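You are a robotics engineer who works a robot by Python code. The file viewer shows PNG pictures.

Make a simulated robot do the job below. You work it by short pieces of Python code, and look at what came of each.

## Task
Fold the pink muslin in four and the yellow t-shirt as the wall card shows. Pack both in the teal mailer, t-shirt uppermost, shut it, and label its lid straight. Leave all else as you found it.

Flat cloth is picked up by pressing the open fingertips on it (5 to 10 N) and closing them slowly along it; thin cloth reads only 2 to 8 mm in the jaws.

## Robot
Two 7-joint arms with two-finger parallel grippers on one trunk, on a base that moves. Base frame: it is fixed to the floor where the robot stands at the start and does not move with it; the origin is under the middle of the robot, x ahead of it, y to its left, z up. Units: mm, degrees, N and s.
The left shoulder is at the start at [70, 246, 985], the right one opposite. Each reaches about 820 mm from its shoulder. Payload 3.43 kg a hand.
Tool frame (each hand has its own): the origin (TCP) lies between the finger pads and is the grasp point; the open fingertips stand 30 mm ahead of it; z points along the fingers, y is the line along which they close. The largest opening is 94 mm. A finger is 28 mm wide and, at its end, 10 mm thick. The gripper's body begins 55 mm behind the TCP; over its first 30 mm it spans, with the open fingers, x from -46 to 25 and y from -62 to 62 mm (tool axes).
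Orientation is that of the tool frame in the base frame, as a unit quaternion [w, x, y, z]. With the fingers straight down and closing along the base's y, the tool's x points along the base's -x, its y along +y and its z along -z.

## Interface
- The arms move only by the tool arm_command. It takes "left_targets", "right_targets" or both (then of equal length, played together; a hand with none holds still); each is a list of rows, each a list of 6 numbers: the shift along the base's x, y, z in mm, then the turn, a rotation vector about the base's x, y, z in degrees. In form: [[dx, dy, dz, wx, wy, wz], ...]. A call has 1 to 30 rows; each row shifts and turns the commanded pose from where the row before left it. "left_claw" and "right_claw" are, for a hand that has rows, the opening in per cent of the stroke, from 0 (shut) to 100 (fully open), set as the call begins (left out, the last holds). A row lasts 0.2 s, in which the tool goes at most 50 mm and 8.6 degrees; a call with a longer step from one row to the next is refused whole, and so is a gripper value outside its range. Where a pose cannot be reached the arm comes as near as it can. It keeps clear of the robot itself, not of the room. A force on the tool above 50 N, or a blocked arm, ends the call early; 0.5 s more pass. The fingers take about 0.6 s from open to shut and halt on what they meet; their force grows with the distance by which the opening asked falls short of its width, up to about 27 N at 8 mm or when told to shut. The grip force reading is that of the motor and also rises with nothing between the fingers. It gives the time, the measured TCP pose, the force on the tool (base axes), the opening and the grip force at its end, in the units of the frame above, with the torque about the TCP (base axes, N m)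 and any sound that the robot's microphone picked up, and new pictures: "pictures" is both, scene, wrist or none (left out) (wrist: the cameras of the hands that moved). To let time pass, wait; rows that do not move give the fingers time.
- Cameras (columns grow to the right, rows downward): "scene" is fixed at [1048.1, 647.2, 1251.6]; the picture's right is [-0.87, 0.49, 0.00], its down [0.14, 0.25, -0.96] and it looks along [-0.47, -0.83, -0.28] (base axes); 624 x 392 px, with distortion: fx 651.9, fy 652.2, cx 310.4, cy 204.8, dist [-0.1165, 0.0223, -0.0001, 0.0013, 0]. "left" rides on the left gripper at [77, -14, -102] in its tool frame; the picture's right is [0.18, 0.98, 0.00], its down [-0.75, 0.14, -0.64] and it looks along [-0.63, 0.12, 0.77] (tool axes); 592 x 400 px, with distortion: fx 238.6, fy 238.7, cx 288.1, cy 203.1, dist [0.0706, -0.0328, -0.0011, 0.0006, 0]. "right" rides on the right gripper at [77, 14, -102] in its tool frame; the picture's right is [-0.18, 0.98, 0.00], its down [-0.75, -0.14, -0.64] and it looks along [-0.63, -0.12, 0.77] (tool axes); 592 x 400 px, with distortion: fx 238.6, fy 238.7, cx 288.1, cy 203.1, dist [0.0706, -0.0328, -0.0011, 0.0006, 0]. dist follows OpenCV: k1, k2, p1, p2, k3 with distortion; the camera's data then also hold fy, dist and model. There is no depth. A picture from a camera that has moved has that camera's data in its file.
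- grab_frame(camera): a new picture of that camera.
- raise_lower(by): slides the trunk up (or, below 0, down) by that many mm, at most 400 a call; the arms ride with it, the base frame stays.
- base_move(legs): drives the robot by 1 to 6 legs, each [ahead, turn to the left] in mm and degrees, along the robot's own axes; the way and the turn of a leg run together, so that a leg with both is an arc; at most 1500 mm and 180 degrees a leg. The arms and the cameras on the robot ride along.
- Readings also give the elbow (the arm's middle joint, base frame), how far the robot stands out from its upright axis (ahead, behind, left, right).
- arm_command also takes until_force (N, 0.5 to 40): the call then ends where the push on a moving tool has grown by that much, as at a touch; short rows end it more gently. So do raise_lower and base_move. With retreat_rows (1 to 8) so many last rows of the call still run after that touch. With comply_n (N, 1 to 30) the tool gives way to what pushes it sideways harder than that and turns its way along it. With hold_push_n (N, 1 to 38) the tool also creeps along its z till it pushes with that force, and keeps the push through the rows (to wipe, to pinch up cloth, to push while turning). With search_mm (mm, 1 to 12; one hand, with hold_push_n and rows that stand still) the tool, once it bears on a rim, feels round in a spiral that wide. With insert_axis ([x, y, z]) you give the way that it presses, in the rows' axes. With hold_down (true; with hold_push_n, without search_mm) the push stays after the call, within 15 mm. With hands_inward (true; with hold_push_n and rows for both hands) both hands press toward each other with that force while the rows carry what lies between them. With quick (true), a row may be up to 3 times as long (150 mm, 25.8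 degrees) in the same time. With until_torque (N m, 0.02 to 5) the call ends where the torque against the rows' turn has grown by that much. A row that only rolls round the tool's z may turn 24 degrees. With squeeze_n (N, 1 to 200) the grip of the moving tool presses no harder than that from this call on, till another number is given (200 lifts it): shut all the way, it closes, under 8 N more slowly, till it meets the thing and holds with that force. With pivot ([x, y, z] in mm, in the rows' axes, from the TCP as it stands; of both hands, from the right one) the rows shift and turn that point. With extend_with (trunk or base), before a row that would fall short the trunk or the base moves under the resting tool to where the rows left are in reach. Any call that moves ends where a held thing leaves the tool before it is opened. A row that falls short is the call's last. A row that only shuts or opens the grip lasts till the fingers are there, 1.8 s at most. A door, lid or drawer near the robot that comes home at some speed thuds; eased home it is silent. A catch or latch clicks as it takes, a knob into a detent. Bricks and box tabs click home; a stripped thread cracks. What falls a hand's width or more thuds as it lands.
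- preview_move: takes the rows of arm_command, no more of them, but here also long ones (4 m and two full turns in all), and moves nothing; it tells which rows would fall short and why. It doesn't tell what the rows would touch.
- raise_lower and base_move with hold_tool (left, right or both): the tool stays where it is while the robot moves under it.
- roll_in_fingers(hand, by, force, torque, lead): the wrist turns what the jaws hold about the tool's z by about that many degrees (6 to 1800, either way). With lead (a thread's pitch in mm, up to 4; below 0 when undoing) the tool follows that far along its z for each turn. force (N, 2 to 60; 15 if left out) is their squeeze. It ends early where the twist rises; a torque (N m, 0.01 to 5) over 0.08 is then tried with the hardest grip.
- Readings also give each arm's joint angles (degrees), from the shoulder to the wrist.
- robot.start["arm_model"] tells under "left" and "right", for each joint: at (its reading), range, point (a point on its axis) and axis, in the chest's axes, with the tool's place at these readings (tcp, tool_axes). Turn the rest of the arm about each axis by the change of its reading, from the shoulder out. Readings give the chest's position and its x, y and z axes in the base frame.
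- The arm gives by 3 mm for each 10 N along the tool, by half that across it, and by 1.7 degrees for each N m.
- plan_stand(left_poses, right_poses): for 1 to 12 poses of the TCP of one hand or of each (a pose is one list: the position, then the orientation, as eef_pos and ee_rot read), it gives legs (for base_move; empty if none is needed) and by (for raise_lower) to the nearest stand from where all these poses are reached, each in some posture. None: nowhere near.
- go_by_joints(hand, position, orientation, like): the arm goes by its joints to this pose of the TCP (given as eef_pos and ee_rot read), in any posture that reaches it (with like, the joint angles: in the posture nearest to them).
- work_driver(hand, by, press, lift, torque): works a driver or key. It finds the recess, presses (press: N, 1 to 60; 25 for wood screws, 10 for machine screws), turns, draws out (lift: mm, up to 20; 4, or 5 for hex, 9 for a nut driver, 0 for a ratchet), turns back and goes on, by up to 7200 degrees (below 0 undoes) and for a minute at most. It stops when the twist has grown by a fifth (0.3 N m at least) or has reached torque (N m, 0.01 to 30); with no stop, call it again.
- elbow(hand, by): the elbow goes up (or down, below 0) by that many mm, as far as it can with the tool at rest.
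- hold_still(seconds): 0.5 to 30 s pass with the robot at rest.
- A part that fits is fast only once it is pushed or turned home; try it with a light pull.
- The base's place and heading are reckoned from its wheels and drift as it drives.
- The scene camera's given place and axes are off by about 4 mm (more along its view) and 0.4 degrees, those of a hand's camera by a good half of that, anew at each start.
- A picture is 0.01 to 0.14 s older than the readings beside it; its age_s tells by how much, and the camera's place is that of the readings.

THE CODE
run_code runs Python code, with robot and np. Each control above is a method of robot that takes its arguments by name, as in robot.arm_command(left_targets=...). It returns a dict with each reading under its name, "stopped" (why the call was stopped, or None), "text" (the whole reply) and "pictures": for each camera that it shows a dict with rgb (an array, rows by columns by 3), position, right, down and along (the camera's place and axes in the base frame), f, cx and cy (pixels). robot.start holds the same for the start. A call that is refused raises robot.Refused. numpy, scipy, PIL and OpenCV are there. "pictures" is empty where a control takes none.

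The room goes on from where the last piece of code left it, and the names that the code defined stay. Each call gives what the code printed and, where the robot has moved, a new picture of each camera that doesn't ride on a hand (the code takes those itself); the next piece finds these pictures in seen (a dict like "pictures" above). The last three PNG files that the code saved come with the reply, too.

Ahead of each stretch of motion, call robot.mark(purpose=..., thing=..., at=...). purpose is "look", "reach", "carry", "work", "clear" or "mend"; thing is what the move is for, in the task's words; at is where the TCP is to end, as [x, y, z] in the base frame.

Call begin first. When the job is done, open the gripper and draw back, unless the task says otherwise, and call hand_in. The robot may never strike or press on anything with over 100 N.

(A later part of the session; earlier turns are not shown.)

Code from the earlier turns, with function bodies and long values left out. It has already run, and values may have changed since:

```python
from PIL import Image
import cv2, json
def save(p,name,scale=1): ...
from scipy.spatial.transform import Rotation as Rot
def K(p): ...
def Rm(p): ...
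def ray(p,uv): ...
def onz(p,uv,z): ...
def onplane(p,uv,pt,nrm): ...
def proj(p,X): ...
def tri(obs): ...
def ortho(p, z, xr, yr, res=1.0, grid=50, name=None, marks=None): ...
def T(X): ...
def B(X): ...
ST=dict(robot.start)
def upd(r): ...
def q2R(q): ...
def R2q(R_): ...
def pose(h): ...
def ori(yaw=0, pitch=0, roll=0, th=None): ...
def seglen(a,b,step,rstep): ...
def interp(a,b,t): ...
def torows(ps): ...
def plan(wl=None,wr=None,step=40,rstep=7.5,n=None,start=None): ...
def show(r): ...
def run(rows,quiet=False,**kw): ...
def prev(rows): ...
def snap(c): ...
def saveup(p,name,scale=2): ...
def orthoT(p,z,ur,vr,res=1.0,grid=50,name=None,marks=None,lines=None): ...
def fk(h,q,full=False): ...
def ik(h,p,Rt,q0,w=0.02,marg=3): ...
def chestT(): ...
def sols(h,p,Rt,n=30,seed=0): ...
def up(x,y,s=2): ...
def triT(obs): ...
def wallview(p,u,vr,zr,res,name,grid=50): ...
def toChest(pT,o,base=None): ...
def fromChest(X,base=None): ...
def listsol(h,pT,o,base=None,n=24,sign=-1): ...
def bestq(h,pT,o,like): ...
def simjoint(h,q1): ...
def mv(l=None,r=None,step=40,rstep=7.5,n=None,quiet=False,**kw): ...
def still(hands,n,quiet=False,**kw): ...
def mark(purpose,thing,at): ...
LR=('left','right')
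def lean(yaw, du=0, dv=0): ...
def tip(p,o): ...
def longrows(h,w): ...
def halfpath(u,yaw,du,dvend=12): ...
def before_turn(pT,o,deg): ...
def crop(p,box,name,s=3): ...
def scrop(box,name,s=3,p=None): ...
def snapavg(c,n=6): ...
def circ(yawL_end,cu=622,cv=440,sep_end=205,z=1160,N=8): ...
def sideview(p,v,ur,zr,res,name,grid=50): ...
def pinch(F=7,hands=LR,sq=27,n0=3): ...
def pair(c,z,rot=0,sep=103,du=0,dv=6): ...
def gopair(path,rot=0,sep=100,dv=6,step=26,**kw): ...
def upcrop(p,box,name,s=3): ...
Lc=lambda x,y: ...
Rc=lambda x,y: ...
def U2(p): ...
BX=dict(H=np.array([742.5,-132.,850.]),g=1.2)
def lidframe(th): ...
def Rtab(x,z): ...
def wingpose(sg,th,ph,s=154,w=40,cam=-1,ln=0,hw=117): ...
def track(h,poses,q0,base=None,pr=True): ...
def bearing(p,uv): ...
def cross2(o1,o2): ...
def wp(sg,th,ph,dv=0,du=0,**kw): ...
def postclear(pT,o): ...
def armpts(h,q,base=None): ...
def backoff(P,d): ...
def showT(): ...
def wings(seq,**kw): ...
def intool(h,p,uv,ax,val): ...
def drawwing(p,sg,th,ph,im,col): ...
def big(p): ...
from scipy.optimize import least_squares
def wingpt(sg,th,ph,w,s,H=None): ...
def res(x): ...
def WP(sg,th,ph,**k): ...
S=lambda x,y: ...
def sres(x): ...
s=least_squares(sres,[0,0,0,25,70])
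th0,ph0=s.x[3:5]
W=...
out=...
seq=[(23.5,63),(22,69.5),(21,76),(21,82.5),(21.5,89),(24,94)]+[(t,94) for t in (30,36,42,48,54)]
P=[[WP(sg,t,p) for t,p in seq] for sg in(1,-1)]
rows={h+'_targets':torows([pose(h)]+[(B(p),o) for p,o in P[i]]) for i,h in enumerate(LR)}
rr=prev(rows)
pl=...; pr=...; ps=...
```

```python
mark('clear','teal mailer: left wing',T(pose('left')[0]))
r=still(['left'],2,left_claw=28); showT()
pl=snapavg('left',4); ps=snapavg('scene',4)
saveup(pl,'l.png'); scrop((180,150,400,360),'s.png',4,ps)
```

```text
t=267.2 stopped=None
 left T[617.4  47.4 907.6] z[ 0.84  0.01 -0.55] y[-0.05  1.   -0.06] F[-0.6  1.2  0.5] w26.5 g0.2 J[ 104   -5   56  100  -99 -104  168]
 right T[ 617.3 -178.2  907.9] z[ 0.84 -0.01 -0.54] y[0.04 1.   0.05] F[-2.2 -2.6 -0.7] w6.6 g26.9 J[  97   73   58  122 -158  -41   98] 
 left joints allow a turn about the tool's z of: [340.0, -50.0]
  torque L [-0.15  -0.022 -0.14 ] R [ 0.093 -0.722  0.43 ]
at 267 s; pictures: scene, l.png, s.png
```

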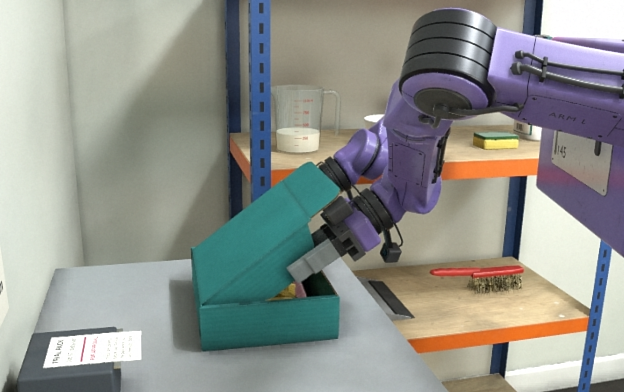

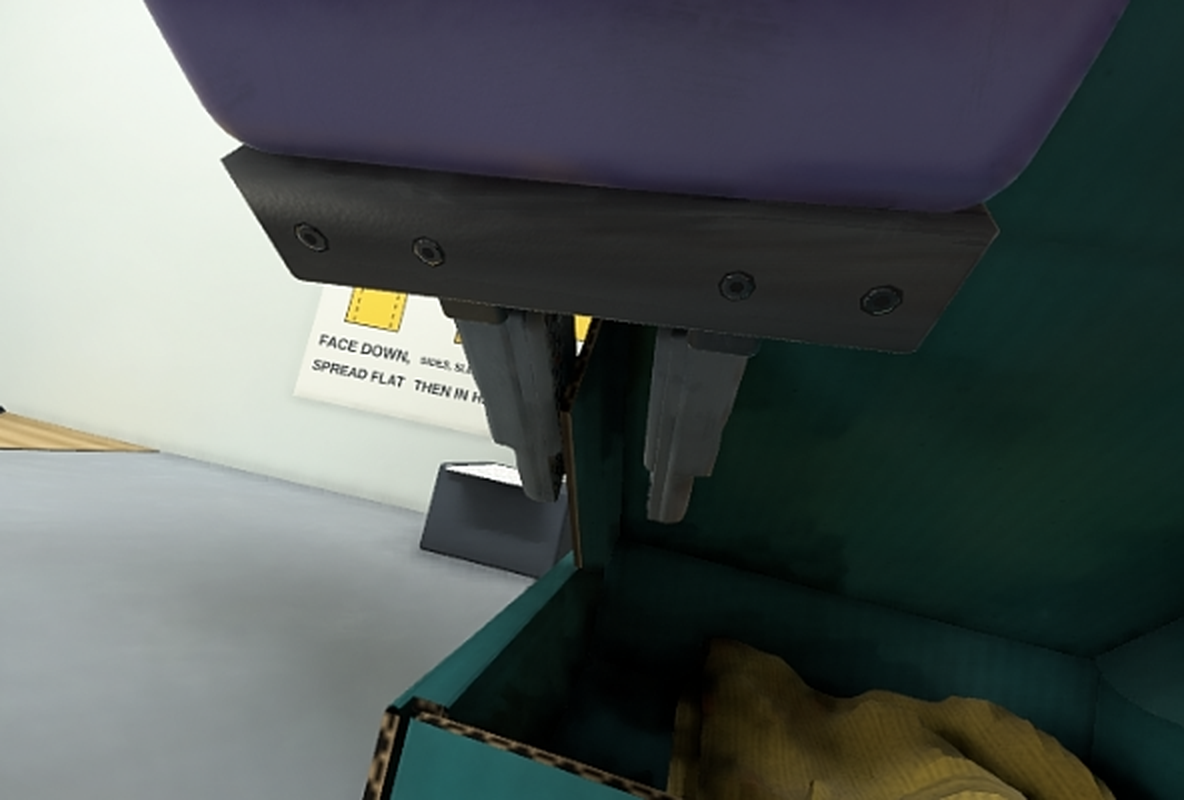

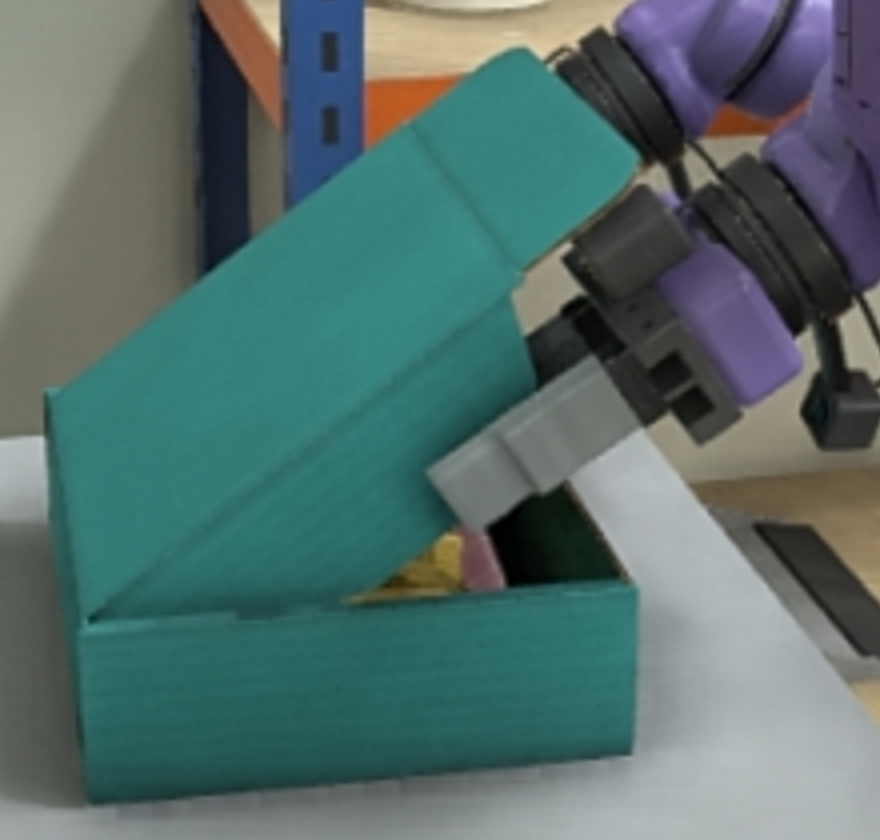

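```python
pl=snapavg('left',12)
im=U2(pl).astype(float)[170:320,255:345]; im=np.clip((im/255)**0.5*300,0,255).astype(np.uint8)
Image.fromarray(im).resize((630,1050),Image.BICUBIC).save('a.png')
for tend in(58,62):
    ths=np.linspace(54,tend,3)[1:]
    rows={'right_targets':torows([pose('right')]+[(B(p),o) for p,o in[WP(-1,t,94) for t in ths]])}
    prev(rows)
    rows={'left_targets':torows([pose('left')]+[(B(p),o) for p,o in[WP(1,t,94,ln=3-(t-54)) for t in ths]])}
    prev(rows)
track('right',[WP(-1,t,94) for t in(54,58,62)],ST['right_joint angles']);
```

```text
every row is in reach
every row is in reach
every row is in reach
every row is in reach
   [ 618. -179.  907.] [  97   73   57  122 -157  -41   98] e0/0 elb [ 200. -343. 1148.] wr [ 459. -179. 1011.]
   [ 614. -179.  896.] [  38   74  117  122 -161  -41   85] e0/0 elb [ 165. -337. 1075.] wr [ 448. -179.  988.]
   [ 611. -179.  885.] [  12   66  144  120 -161  -40   72] e5/2 elb [ 144. -319. 1026.] wr [ 446. -181.  974.]
at 267 s; pictures: scene, a.png
```

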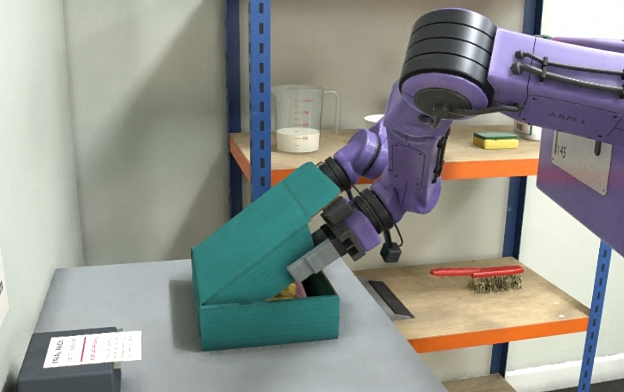

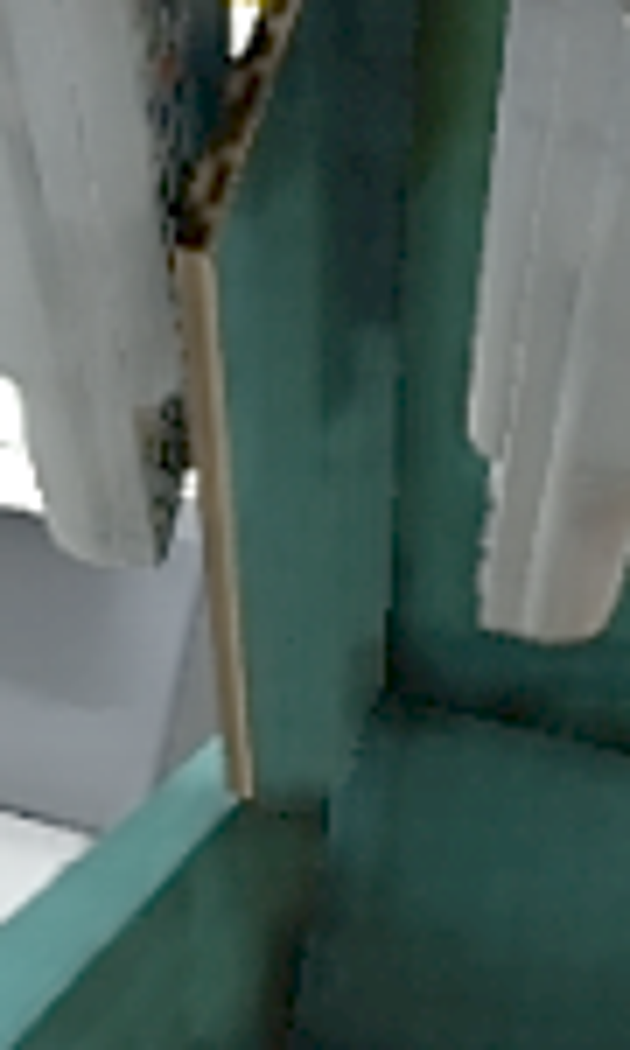

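```python
ths=[54.5,56,58,59.5,61]
mark('work','teal mailer: wings in, lid down',WP(1,61,94)[0])
rows={'right_targets':torows([pose('right')]+[(B(p),o) for p,o in[WP(-1,t,93) for t in ths]]),
      'left_targets':torows([pose('left')]+[(B(p),o) for p,o in[WP(1,t,94,ln=3-0.6*(t-54)) for t in ths]])}
rr=prev(rows)
if 'every row' in rr['text']:
    r=run(rows,left_claw=15); showT(); print(T(np.array(ST['right_elbow'])))
    pl=snapavg('left',4); pr=snapavg('right',4); ps=snapavg('scene',4)
    saveup(pl,'l.png'); saveup(pr,'r.png'); scrop((180,150,400,360),'s.png',4,ps)
```

```text
every row is in reach
t=269.8 stopped=None
 left T[613.1  48.  890.3] z[ 0.86 -0.   -0.5 ] y[-0.03  1.   -0.06] F[-1.4  2.3  0.9] w14.6 g0.5 J[ 102   -7   54  100 -102 -106  172]
 right T[ 613.2 -180.2  888. ] z[ 0.9  -0.   -0.44] y[0.02 1.   0.04] F[-2.2 -1.6 -1.3] w6.6 g26.8 J[  11   66  144  121 -163  -40   73] 
 left joints allow a turn about the tool's z of: [340.0, 0.0] | right joints allow a turn about the tool's z of: [100.0, -250.0]
  torque L [-0.148  0.009 -0.19 ] R [-0.031 -0.654  0.35 ]
[ 141.7 -319.3 1027. ]
at 270 s; pictures: scene, l.png, r.png, s.png
```

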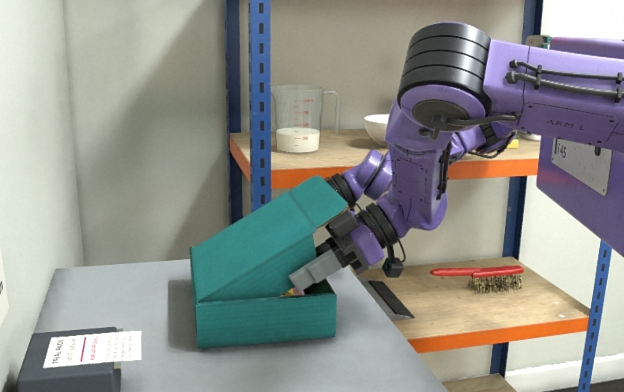

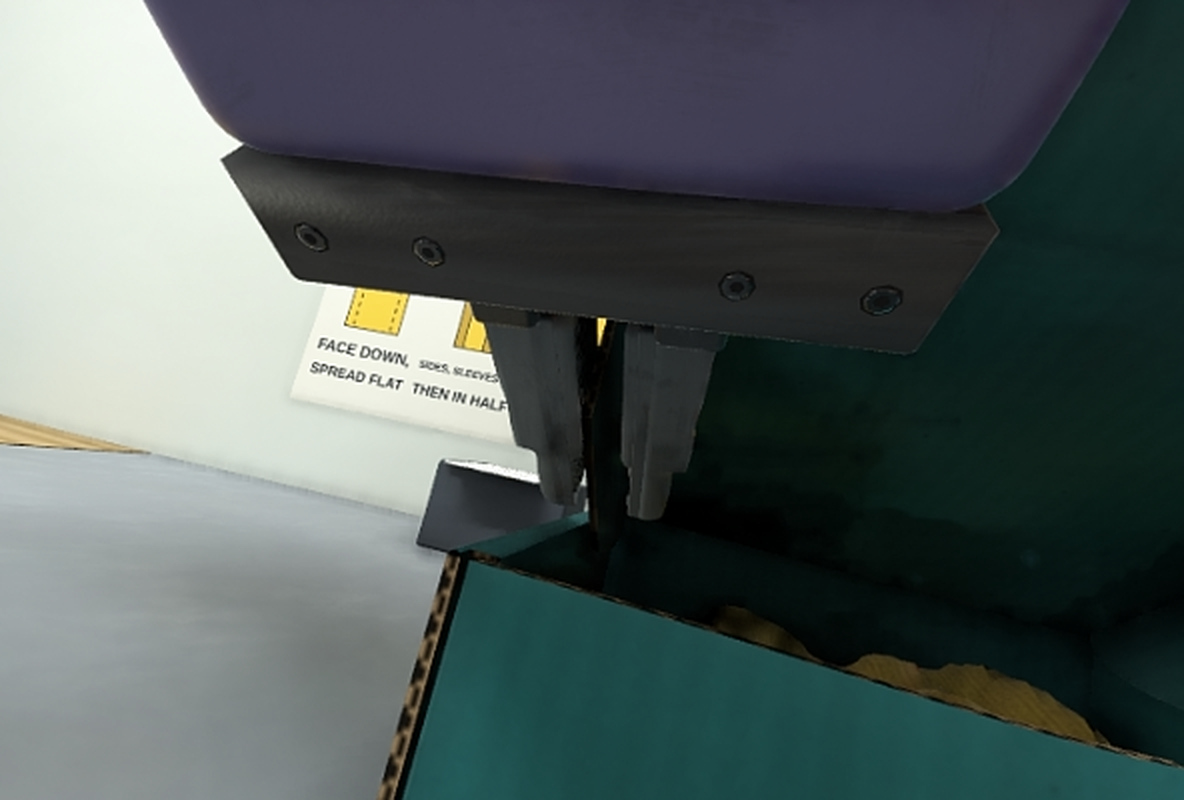

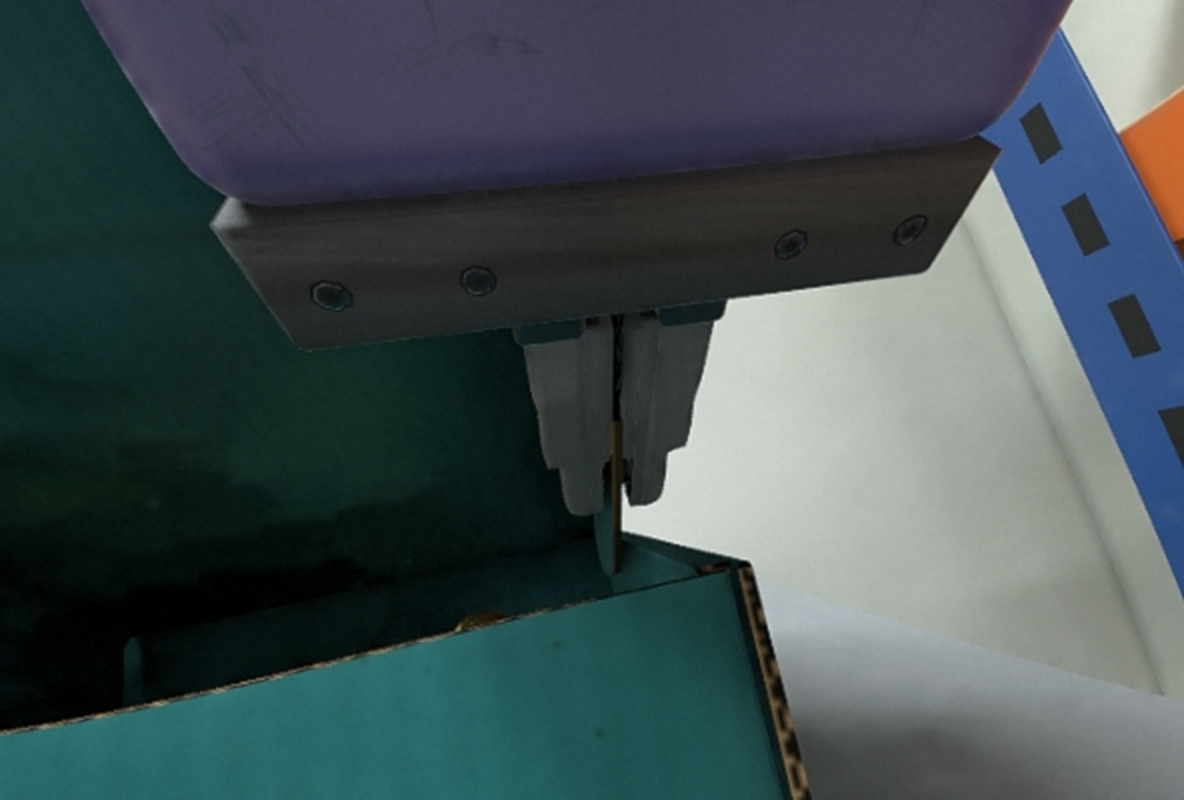

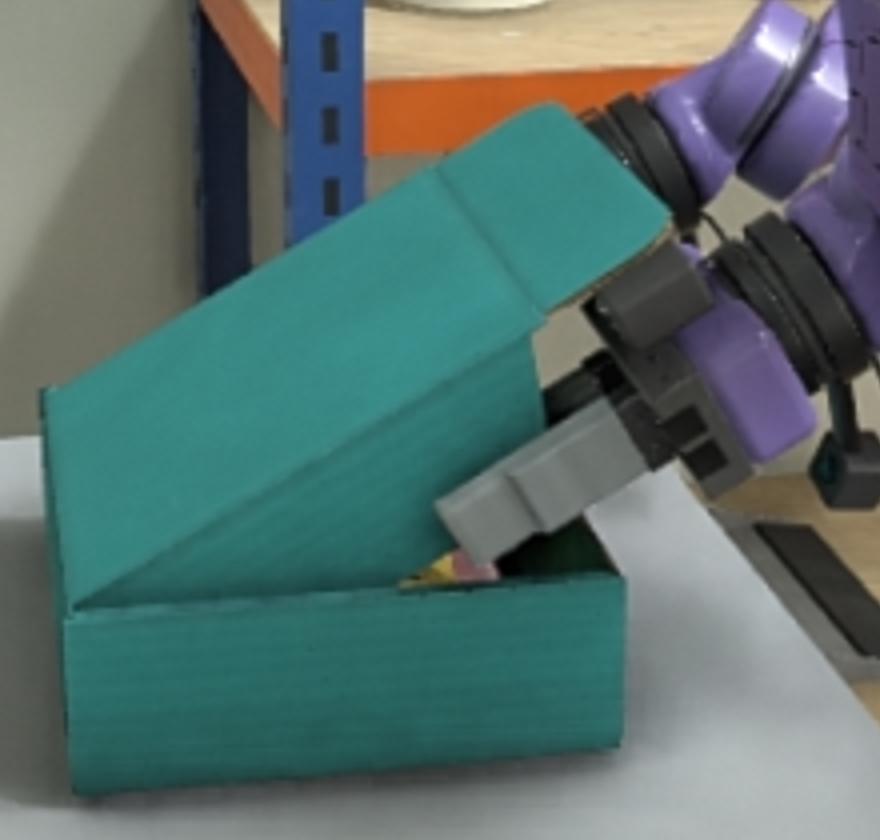

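```python
mark('clear','teal mailer: left wing',(570,120,945))
def oyd(yaw,du,dv=0): return lean(yaw,du,dv)
wl=[WP(1,61,89,s=146,w=46,ln=-1),WP(1,61,82,s=188,w=49,ln=-1),tip((590,112,918),oyd(-28,55))]
rows=plan([(B(p),o) for p,o in wl],None,step=22); rr=prev(rows)
if 'every row' in rr['text']:
    r=run(rows,left_claw=32); showT()
    pl=snapavg('left',4); ps=snapavg('scene',4)
    saveup(pl,'l.png'); scrop((180,150,400,360),'s.png',4,ps)
```

```text
every row is in reach
t=271.6 stopped=None
 left T[565.8 111.6 935.6] z[ 0.82 -0.   -0.57] y[0.27 0.88 0.38] F[-1.8  0.2  0.4] w29.8 g0.0 J[ 112    3   57  121  -93 -110  146]
 right T[ 612.8 -180.8  888.2] z[ 0.9  -0.   -0.45] y[0.02 1.   0.04] F[-2.4 -1.  -2.2] w6.6 g26.4 J[  11   67  144  121 -163  -40   73] 
 left joints allow a turn about the tool's z of: [310.0, -20.0]
  torque L [-0.075 -0.136 -0.02 ] R [-0.05  -0.587  0.33 ]
at 272 s; pictures: scene, l.png, s.png
```

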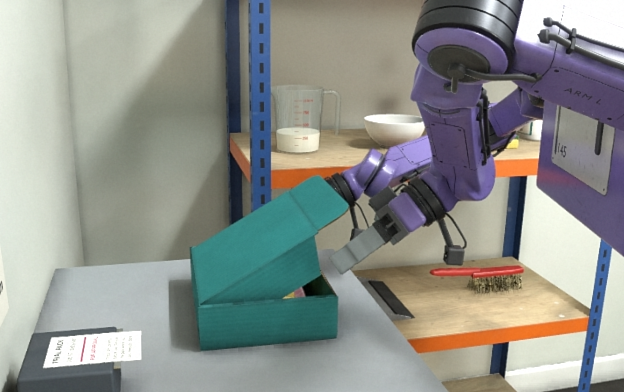

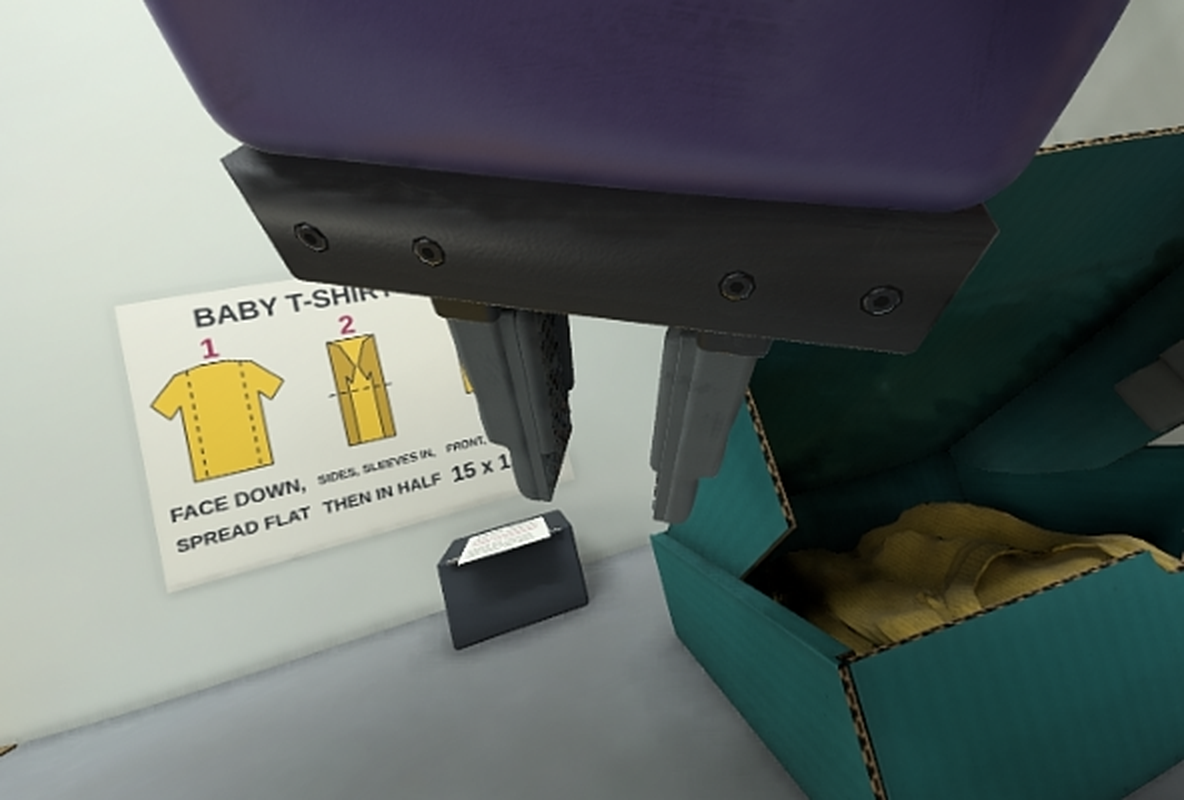

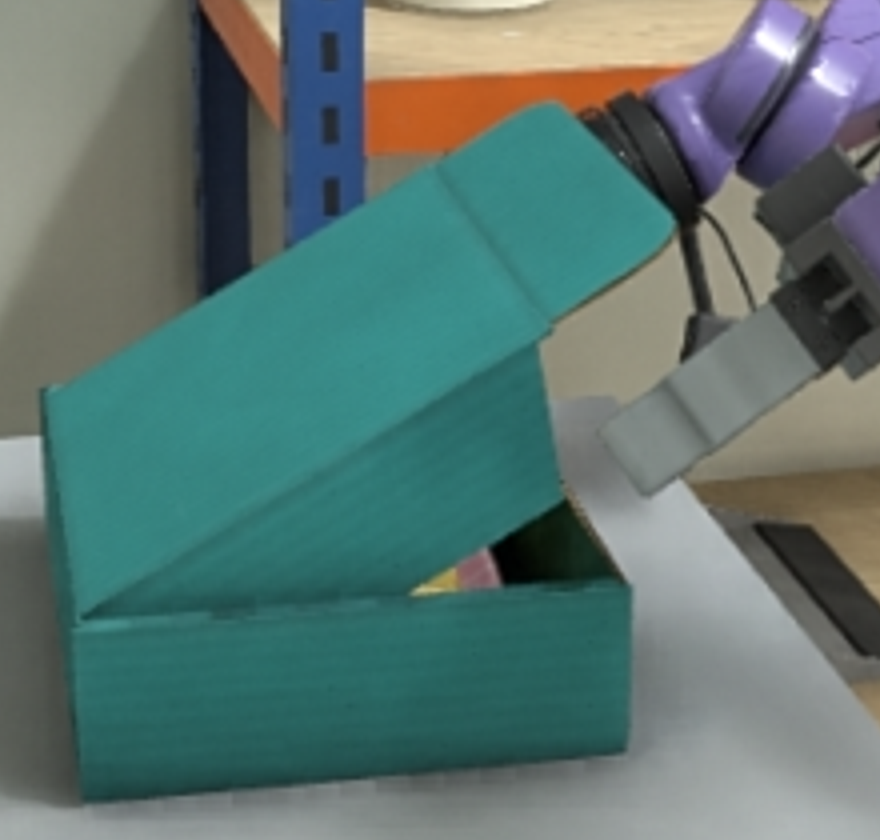

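```python
S2=lambda x,y:(180+x/4-0.5,150+y/4-0.5)
OFF=np.array([9.7,-1.4,4.6])
def boxres(x):
    BX['H']=np.array([x[0],x[1],850.]); BX['g']=x[2]; th,ph,Lf=x[3:6]; es,ev,en=lidframe(th); H=BX['H']; Rz=Rot.from_euler('z',x[2],degrees=True)
    bp=lambda a,b,c:H+Rz.apply([a,b,c])
    o=[]
    for X,uv in[(bp(1,129,-70),S2(83,803)),(bp(-203,129,-70),S2(626,752)),(bp(-203,129,-1),S2(632,586)),(wingpt(1,th,ph,58,168.5),S2(562,497)),(wingpt(1,th,ph,0,191),S2(538,343)),(H+116.5*ev+197.5*es-1.5*en,S2(552,325))]:
        o+=list(0.7*(proj(ps,B(X+OFF)[None])[0]-uv))
    for X,uv in[(bp(1,129,-1),(651,537)),(bp(1,129,-70),(675,636)),(bp(-203,129,-1),(838,663)),(wingpt(1,th,ph,58,168.5),(793,524))]:
        o+=list(proj(pl,B(X)[None])[0]-np.array(up(*uv)))
    X=T(onplane(pl,up(1110,140),B(H),B(en)-B(np.zeros(3)))); o.append((X-H)@es-Lf)
    return o
s=least_squares(boxres,[776,-66,0,61,87,257]); print(s.x.round(1),np.round(s.fun,1)); boxres(s.x)
th0=s.x[3]
es,ev,en=lidframe(th0)
for uv in[(620,160),(590,130)]: print((T(onplane(ps,S2(*uv),B(BX['H']+OFF-1.5*en),B(en)-B(np.zeros(3))))-OFF-BX['H'])@np.c_[es,ev])
```

```text
[777.5 -67.   -0.   60.9  90.7 263.3] [ 0.2  0.6  0.3 -0.9 -0.4 -1.2 -2.3 -0.9 -1.9 -1.3 -2.  -0.4  0.5  1.1
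 -0.1  0.7 -0.3 -2.8 -0.2 -1.5  0. ]
[262.08917696  18.60090744]
[262.65038881 -29.49934282]
at 272 s; pictures: none, as the robot has not moved
```

```python
LL=198.5; VA=-58.; OPEN=94.
def Aedge(th,ps_,p=25,a0=45,gap=0):
    D=th+ps_; dl=np.radians(max(0,90+p-D)); a=a0+6-6*np.cos(dl); hh=1.5+7.8*np.sin(dl)+gap
    t=np.radians(th); d=np.radians(D)
    x=LL*np.sin(t)+a*np.sin(d)-hh*np.cos(d); z=LL*np.cos(t)+a*np.cos(d)+hh*np.sin(d)
    return x,z
def Apose(x,z,p=25,v=None):
    v=VA if v is None else v; q=np.radians(p)
    return tip((BX['H'][0]-x+OPEN/2*np.cos(q),v,BX['H'][2]+z+OPEN/2*np.sin(q)),lean(-90,p,0))
print(Aedge(61,0),Aedge(68,106))
A0=Apose(*Aedge(61,0,gap=0.5)); Ah=Apose(*Aedge(61,0,gap=24))
mark('reach','teal mailer: front flap',A0[0])
wl=[tip((590,105,975),lean(-52,42)),tip((600,70,1022),lean(-74,31)),tip((612,0,1024),lean(-88,26)),Ah,A0]
rows=plan([(B(p),o) for p,o in wl],None,step=32); rr=prev(rows)
if 'every row' in rr['text']:
    r=run(rows,left_claw=100); showT()
    pl=snapavg('left',4); ps=snapavg('scene',4)
    saveup(pl,'l.png'); scrop((180,120,400,360),'s.png',4,ps)
```

```text
(np.float64(211.34656117942149), np.float64(126.08128735465823)) (np.float64(190.24155882160414), np.float64(29.762716196387704))
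every row is in reach
t=274.5 stopped=None
 left T[ 596.5  -57.9 1023.5] z[ 0.43  0.   -0.9 ] y[0.9  0.   0.43] F[0.6 1.1 2.2] w93.8 g0.1 J[ 104  -12   83   71  -66 -106   39]
 right T[ 612.8 -181.1  887.8] z[ 0.9  -0.   -0.44] y[0.02 1.   0.04] F[-2.6 -2.4 -4. ] w6.6 g27.2 J[  11   67  144  121 -163  -39   73] 
 left joints allow a turn about the tool's z of: [210.0, -140.0]
  torque L [-0.008  0.102 -0.03 ] R [ 0.027 -0.565  0.39 ]
at 274 s; pictures: scene, l.png, s.png
```

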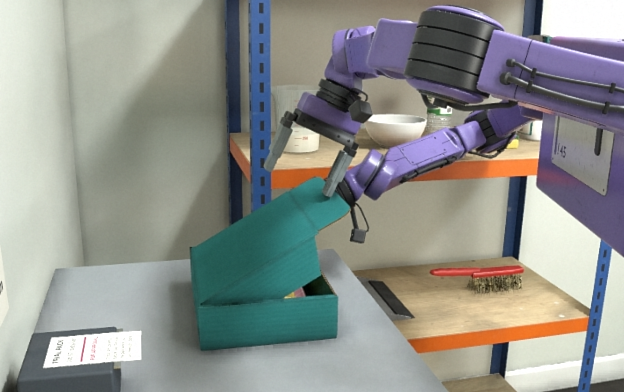

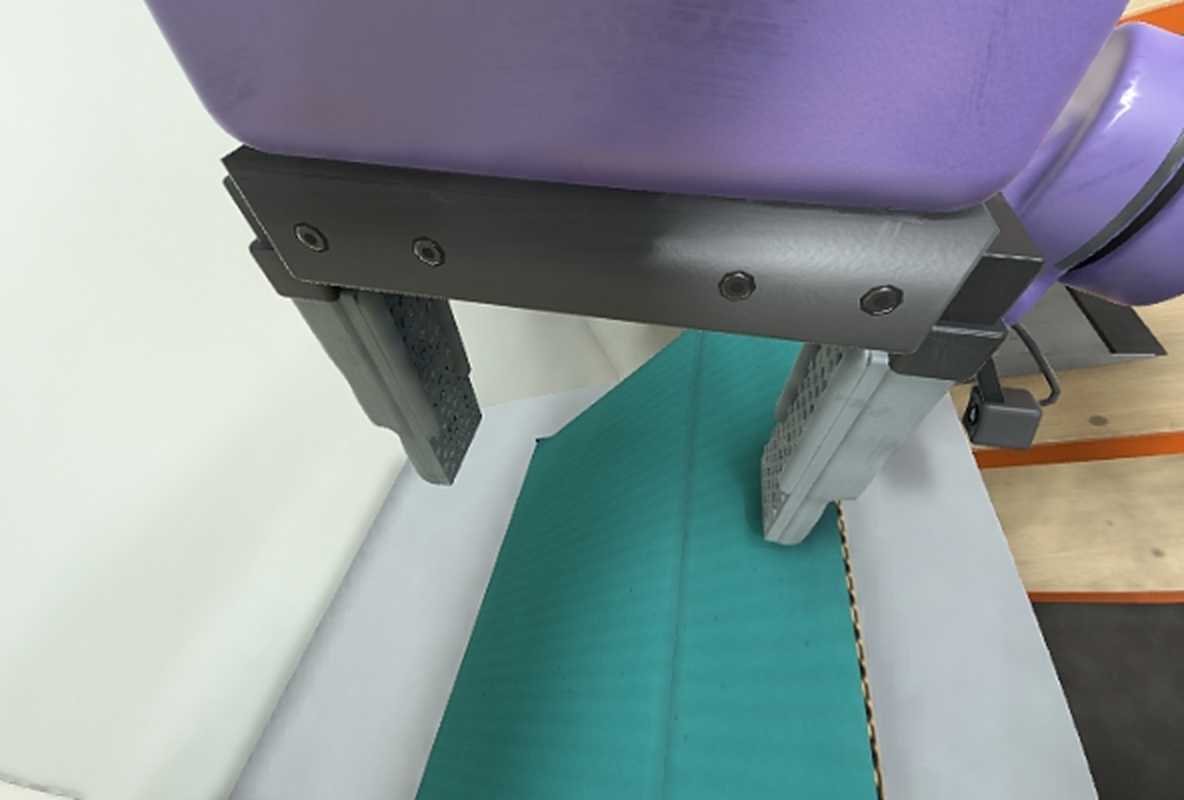

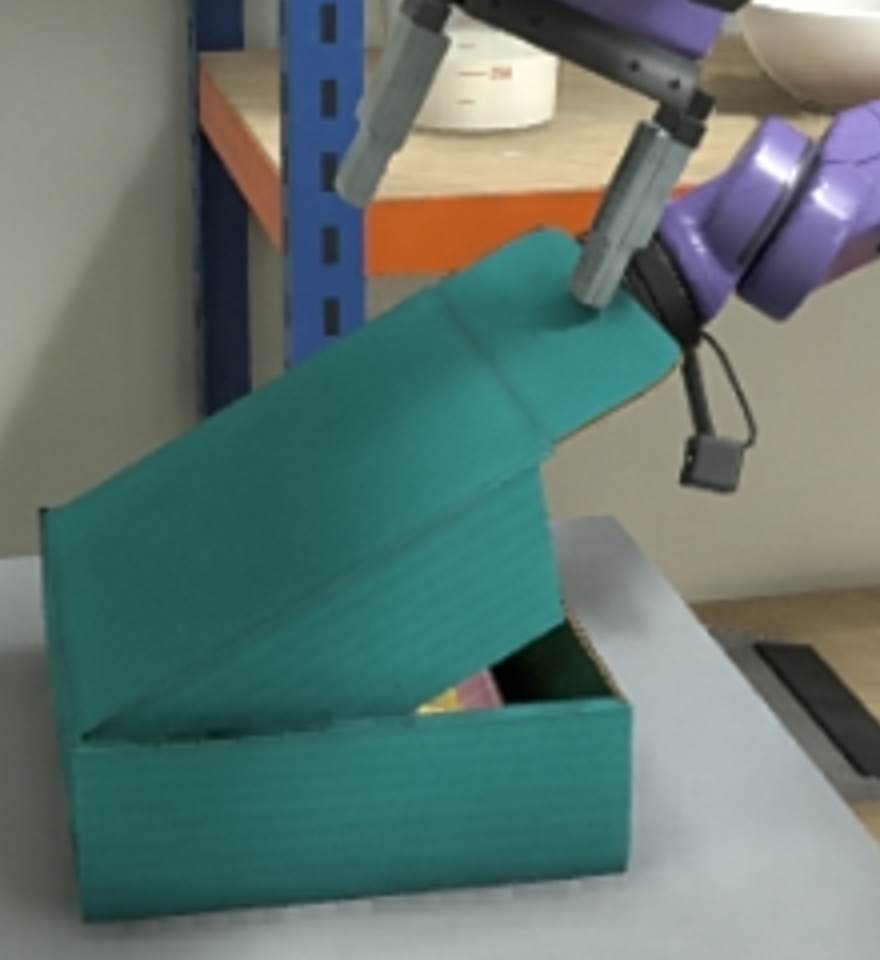

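```python
oB=lean(90,14,12); UB=779+10.3+11*np.tan(np.radians(14))
w1=[WP(-1,61,90,s=146,w=47,ln=3),WP(-1,61,82,s=188,w=50,ln=3),tip((592,-243,920),lean(28,55))]
w2=[tip((625,-238,975),lean(55,36)),tip((700,-205,968),lean(80,20,4)),tip((778,-115,915),lean(90,14,10)),tip((UB+6,-60,872),oB),tip((UB+6,VA,839),oB),tip((UB-1,VA,839),oB)]
print([round(postclear(*p)) for p in w1+w2])
prev({'right_targets':longrows('right',w1+w2)})
track('right',w1+w2,ST['right_joint angles']);
```

```text
[126, 139, 97, 74, 38, 130, 184, 186, 183]
right hand would fall short: row 2 (row 2: joint 3, 5 at its end (1 is at the shoulder); short by 33.0 mm and 6.0 degrees; another posture of the arm reaches the last pose; with extend_with the robot looks for a place from which the rows are in reach)
   [ 600. -183.  893.] [  11   70  144  123 -161  -39   72] e4/1 elb [ 137. -326. 1045.] wr [ 435. -184.  983.]
   [ 562. -191.  911.] [  10   83  144  130 -161  -38   73] e11/3 elb [ 120. -341. 1104.] wr [ 405. -191. 1009.]
   [ 567. -243.  937.] [  16   93  144  127 -139  -31   37] e0/0 elb [ 110. -344. 1154.] wr [ 412. -243. 1046.]
   [ 607. -238.  999.] [ 44  71 142 115 -90 -81  -8] e0/0 elb [ 182. -339. 1088.] wr [ 496. -238. 1153.]
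   [ 690. -207.  996.] [  64   45  132   85  -78 -109  -28] e0/0 elb [ 312. -286. 1071.] wr [ 625. -220. 1174.]
   [ 771. -120.  944.] [  70   21  127   55  -84 -104  -45] e0/0 elb [ 396. -195. 1072.] wr [ 725. -153. 1125.]
   [791. -66. 900.] [ 69  12 125  46 -89 -95 -49] e0/0 elb [ 413. -154. 1065.] wr [ 745. -105. 1081.]
   [791. -64. 867.] [ 67  11 124  43 -91 -90 -53] e0/0 elb [ 412. -146. 1054.] wr [ 745. -103. 1048.]
   [784. -64. 867.] [ 66  13 124  47 -91 -91 -51] e0/0 elb [ 407. -156. 1049.] wr [ 738. -103. 1048.]
at 274 s; pictures: scene
```

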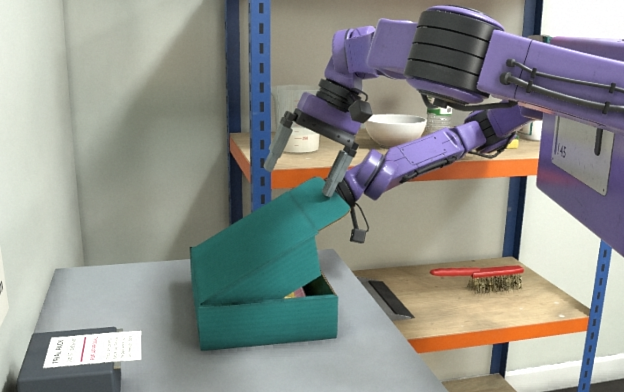

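```python
w1=[WP(-1,61,90,s=148,w=51,ln=-1),WP(-1,61,83,s=184,w=61,ln=-8),tip((592,-243,918),lean(28,48))]
w2[0]=tip((625,-238,972),lean(55,34))
prev({'right_targets':longrows('right',w1+w2)})
rows=plan(None,[(B(p),o) for p,o in w1],step=20); rr=prev(rows)
```

```text
every row is in reach
every row is in reach
at 274 s; pictures: scene
```

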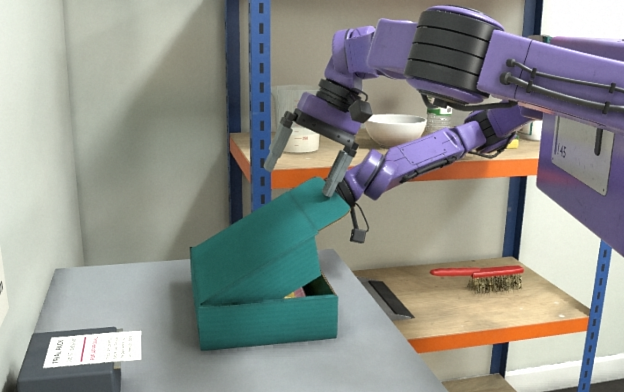

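```python
mark('clear','teal mailer: right wing',w1[-1][0])
rows['right_targets']=[[0]*6]*2+rows['right_targets']
r=run(rows,right_claw=32); showT()
pl=snapavg('left',4); pr=snapavg('right',4); ps=snapavg('scene',4)
saveup(pl,'l.png'); saveup(pr,'r.png'); scrop((180,120,400,360),'s.png',4,ps)
```

```text
t=276.9 stopped=None
 left T[ 596.1  -58.3 1023.3] z[ 0.43  0.   -0.91] y[0.91 0.   0.43] F[-0.8  0.3  1.9] w94.0 g0.1 J[ 104  -12   83   71  -66 -106   39]
 right T[ 570.  -242.5  938.4] z[ 0.74  0.   -0.67] y[-0.31  0.89 -0.34] F[-2.  -1.2 -3.3] w30.6 g0.0 J[  35   89  130  125 -118  -42   24] 
 right joints allow a turn about the tool's z of: [140.0, -190.0]
  torque L [-0.118  0.049 -0.01 ] R [ 0.052 -0.505  0.19 ]
at 277 s; pictures: scene, l.png, r.png, s.png
```

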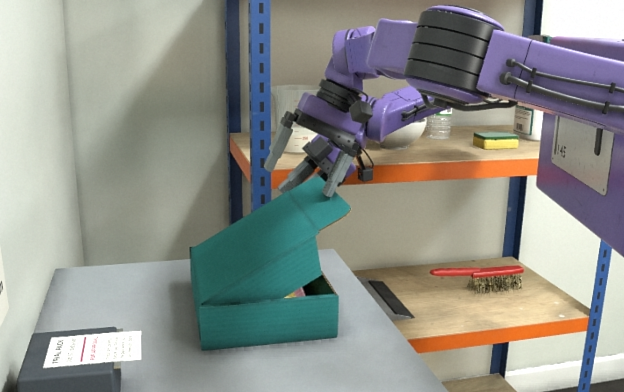

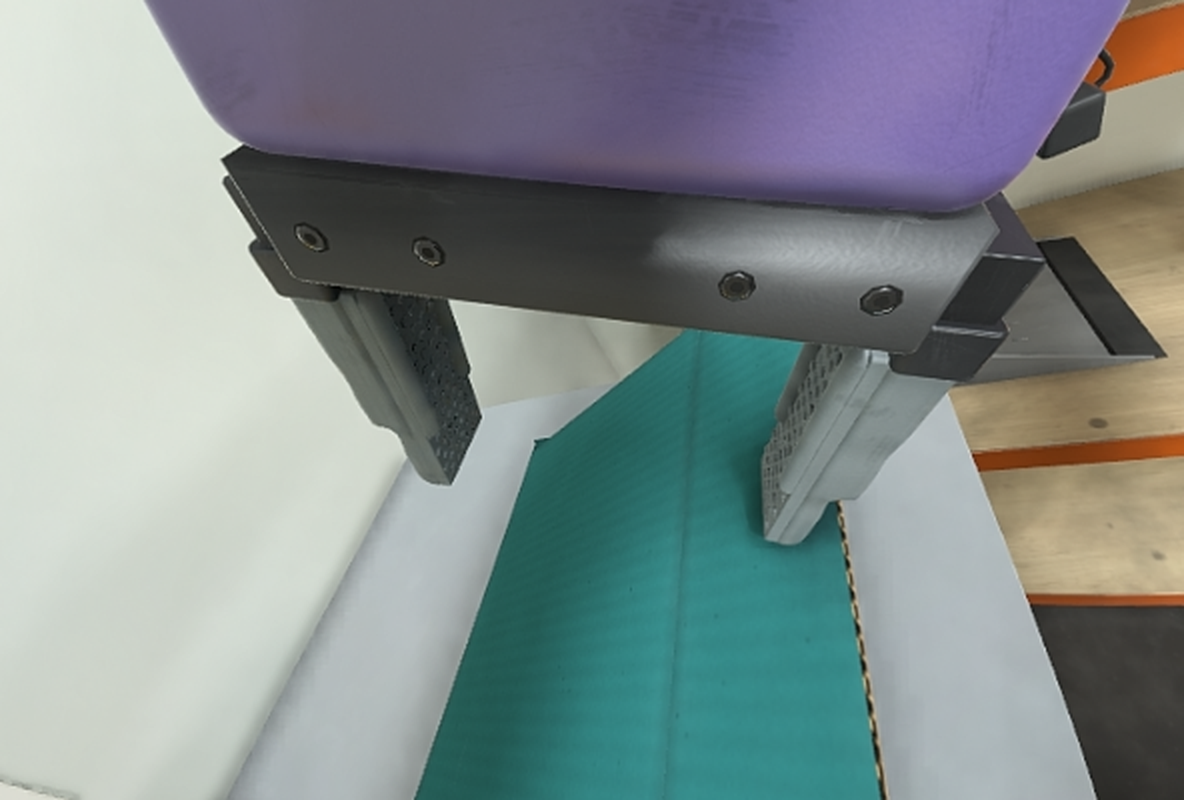

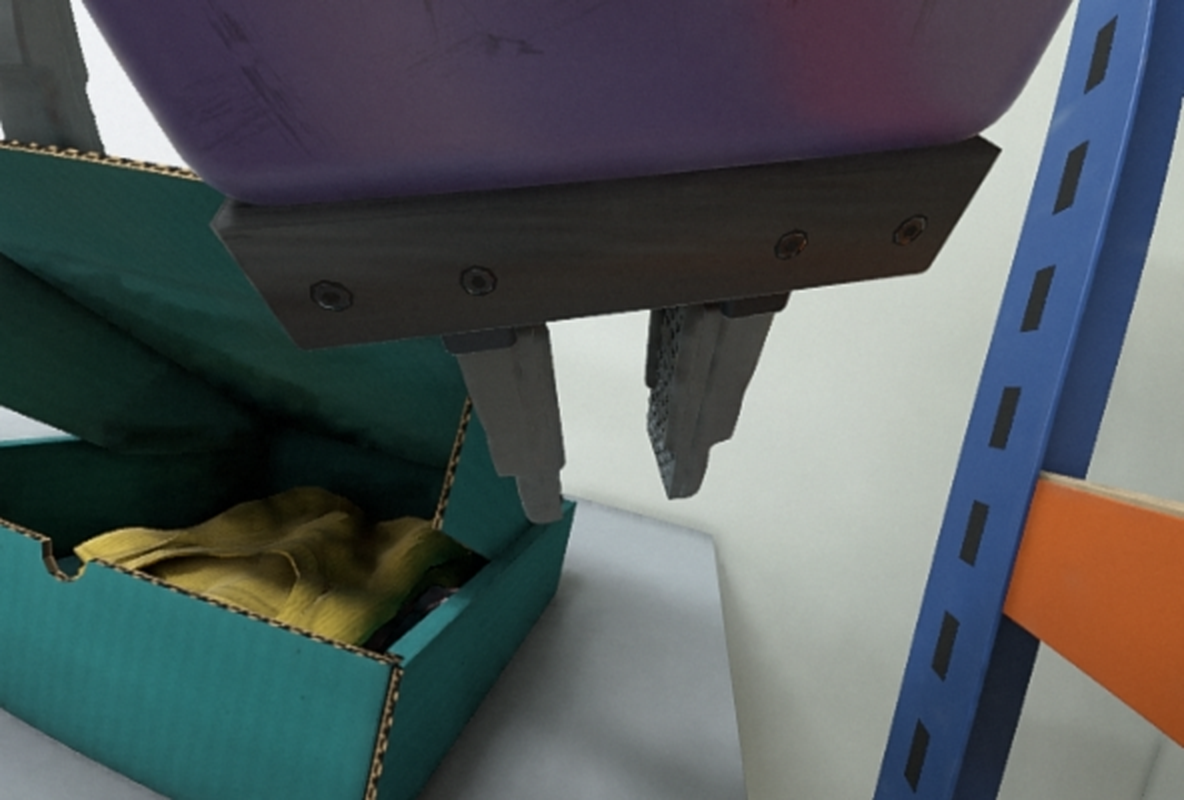

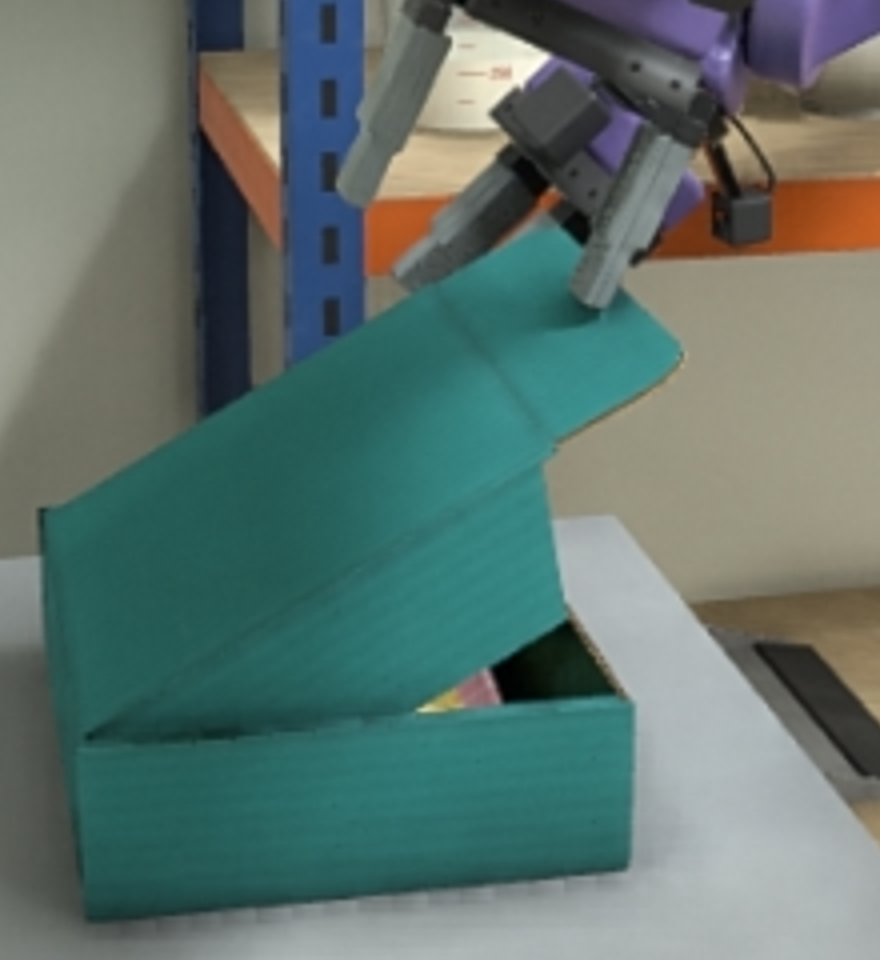

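```python
mark('reach','teal mailer: back wall, to steady it',w2[-1][0])
rows=plan(None,[(B(p),o) for p,o in w2[:-2]],step=38)
rows2=plan(None,[(B(p),o) for p,o in w2[-2:]],step=14,start={'right':(B(w2[-3][0]),w2[-3][1])})
rows['right_targets']+=rows2['right_targets']; rr=prev(rows)
if 'every row' in rr['text']:
    r=run(rows,right_claw=0); showT()
    pl=snapavg('left',4); pr=snapavg('right',4); ps=snapavg('scene',4)
    saveup(pl,'l.png'); saveup(pr,'r.png'); scrop((160,120,380,360),'s.png',4,ps)
```

```text
every row is in reach
t=280.9 stopped=None
 left T[ 596.4  -58.2 1022.9] z[ 0.43  0.   -0.9 ] y[0.9  0.   0.43] F[-0.3 -0.1  1.8] w93.8 g0.2 J[ 104  -12   83   71  -66 -106   39]
 right T[783.3 -63.6 867. ] z[ 0.24  0.2  -0.95] y[-0.97  0.02 -0.24] F[-0.3  0.1 -1.3] w0.0 g20.4 J[ 70  15 114  48 -84 -87 -50] 
 right joints allow a turn about the tool's z of: [220.0, -120.0]
  torque L [-0.052  0.037  0.02 ] R [ 0.008 -0.102  0.01 ]
at 281 s; pictures: scene, l.png, r.png, s.png
```

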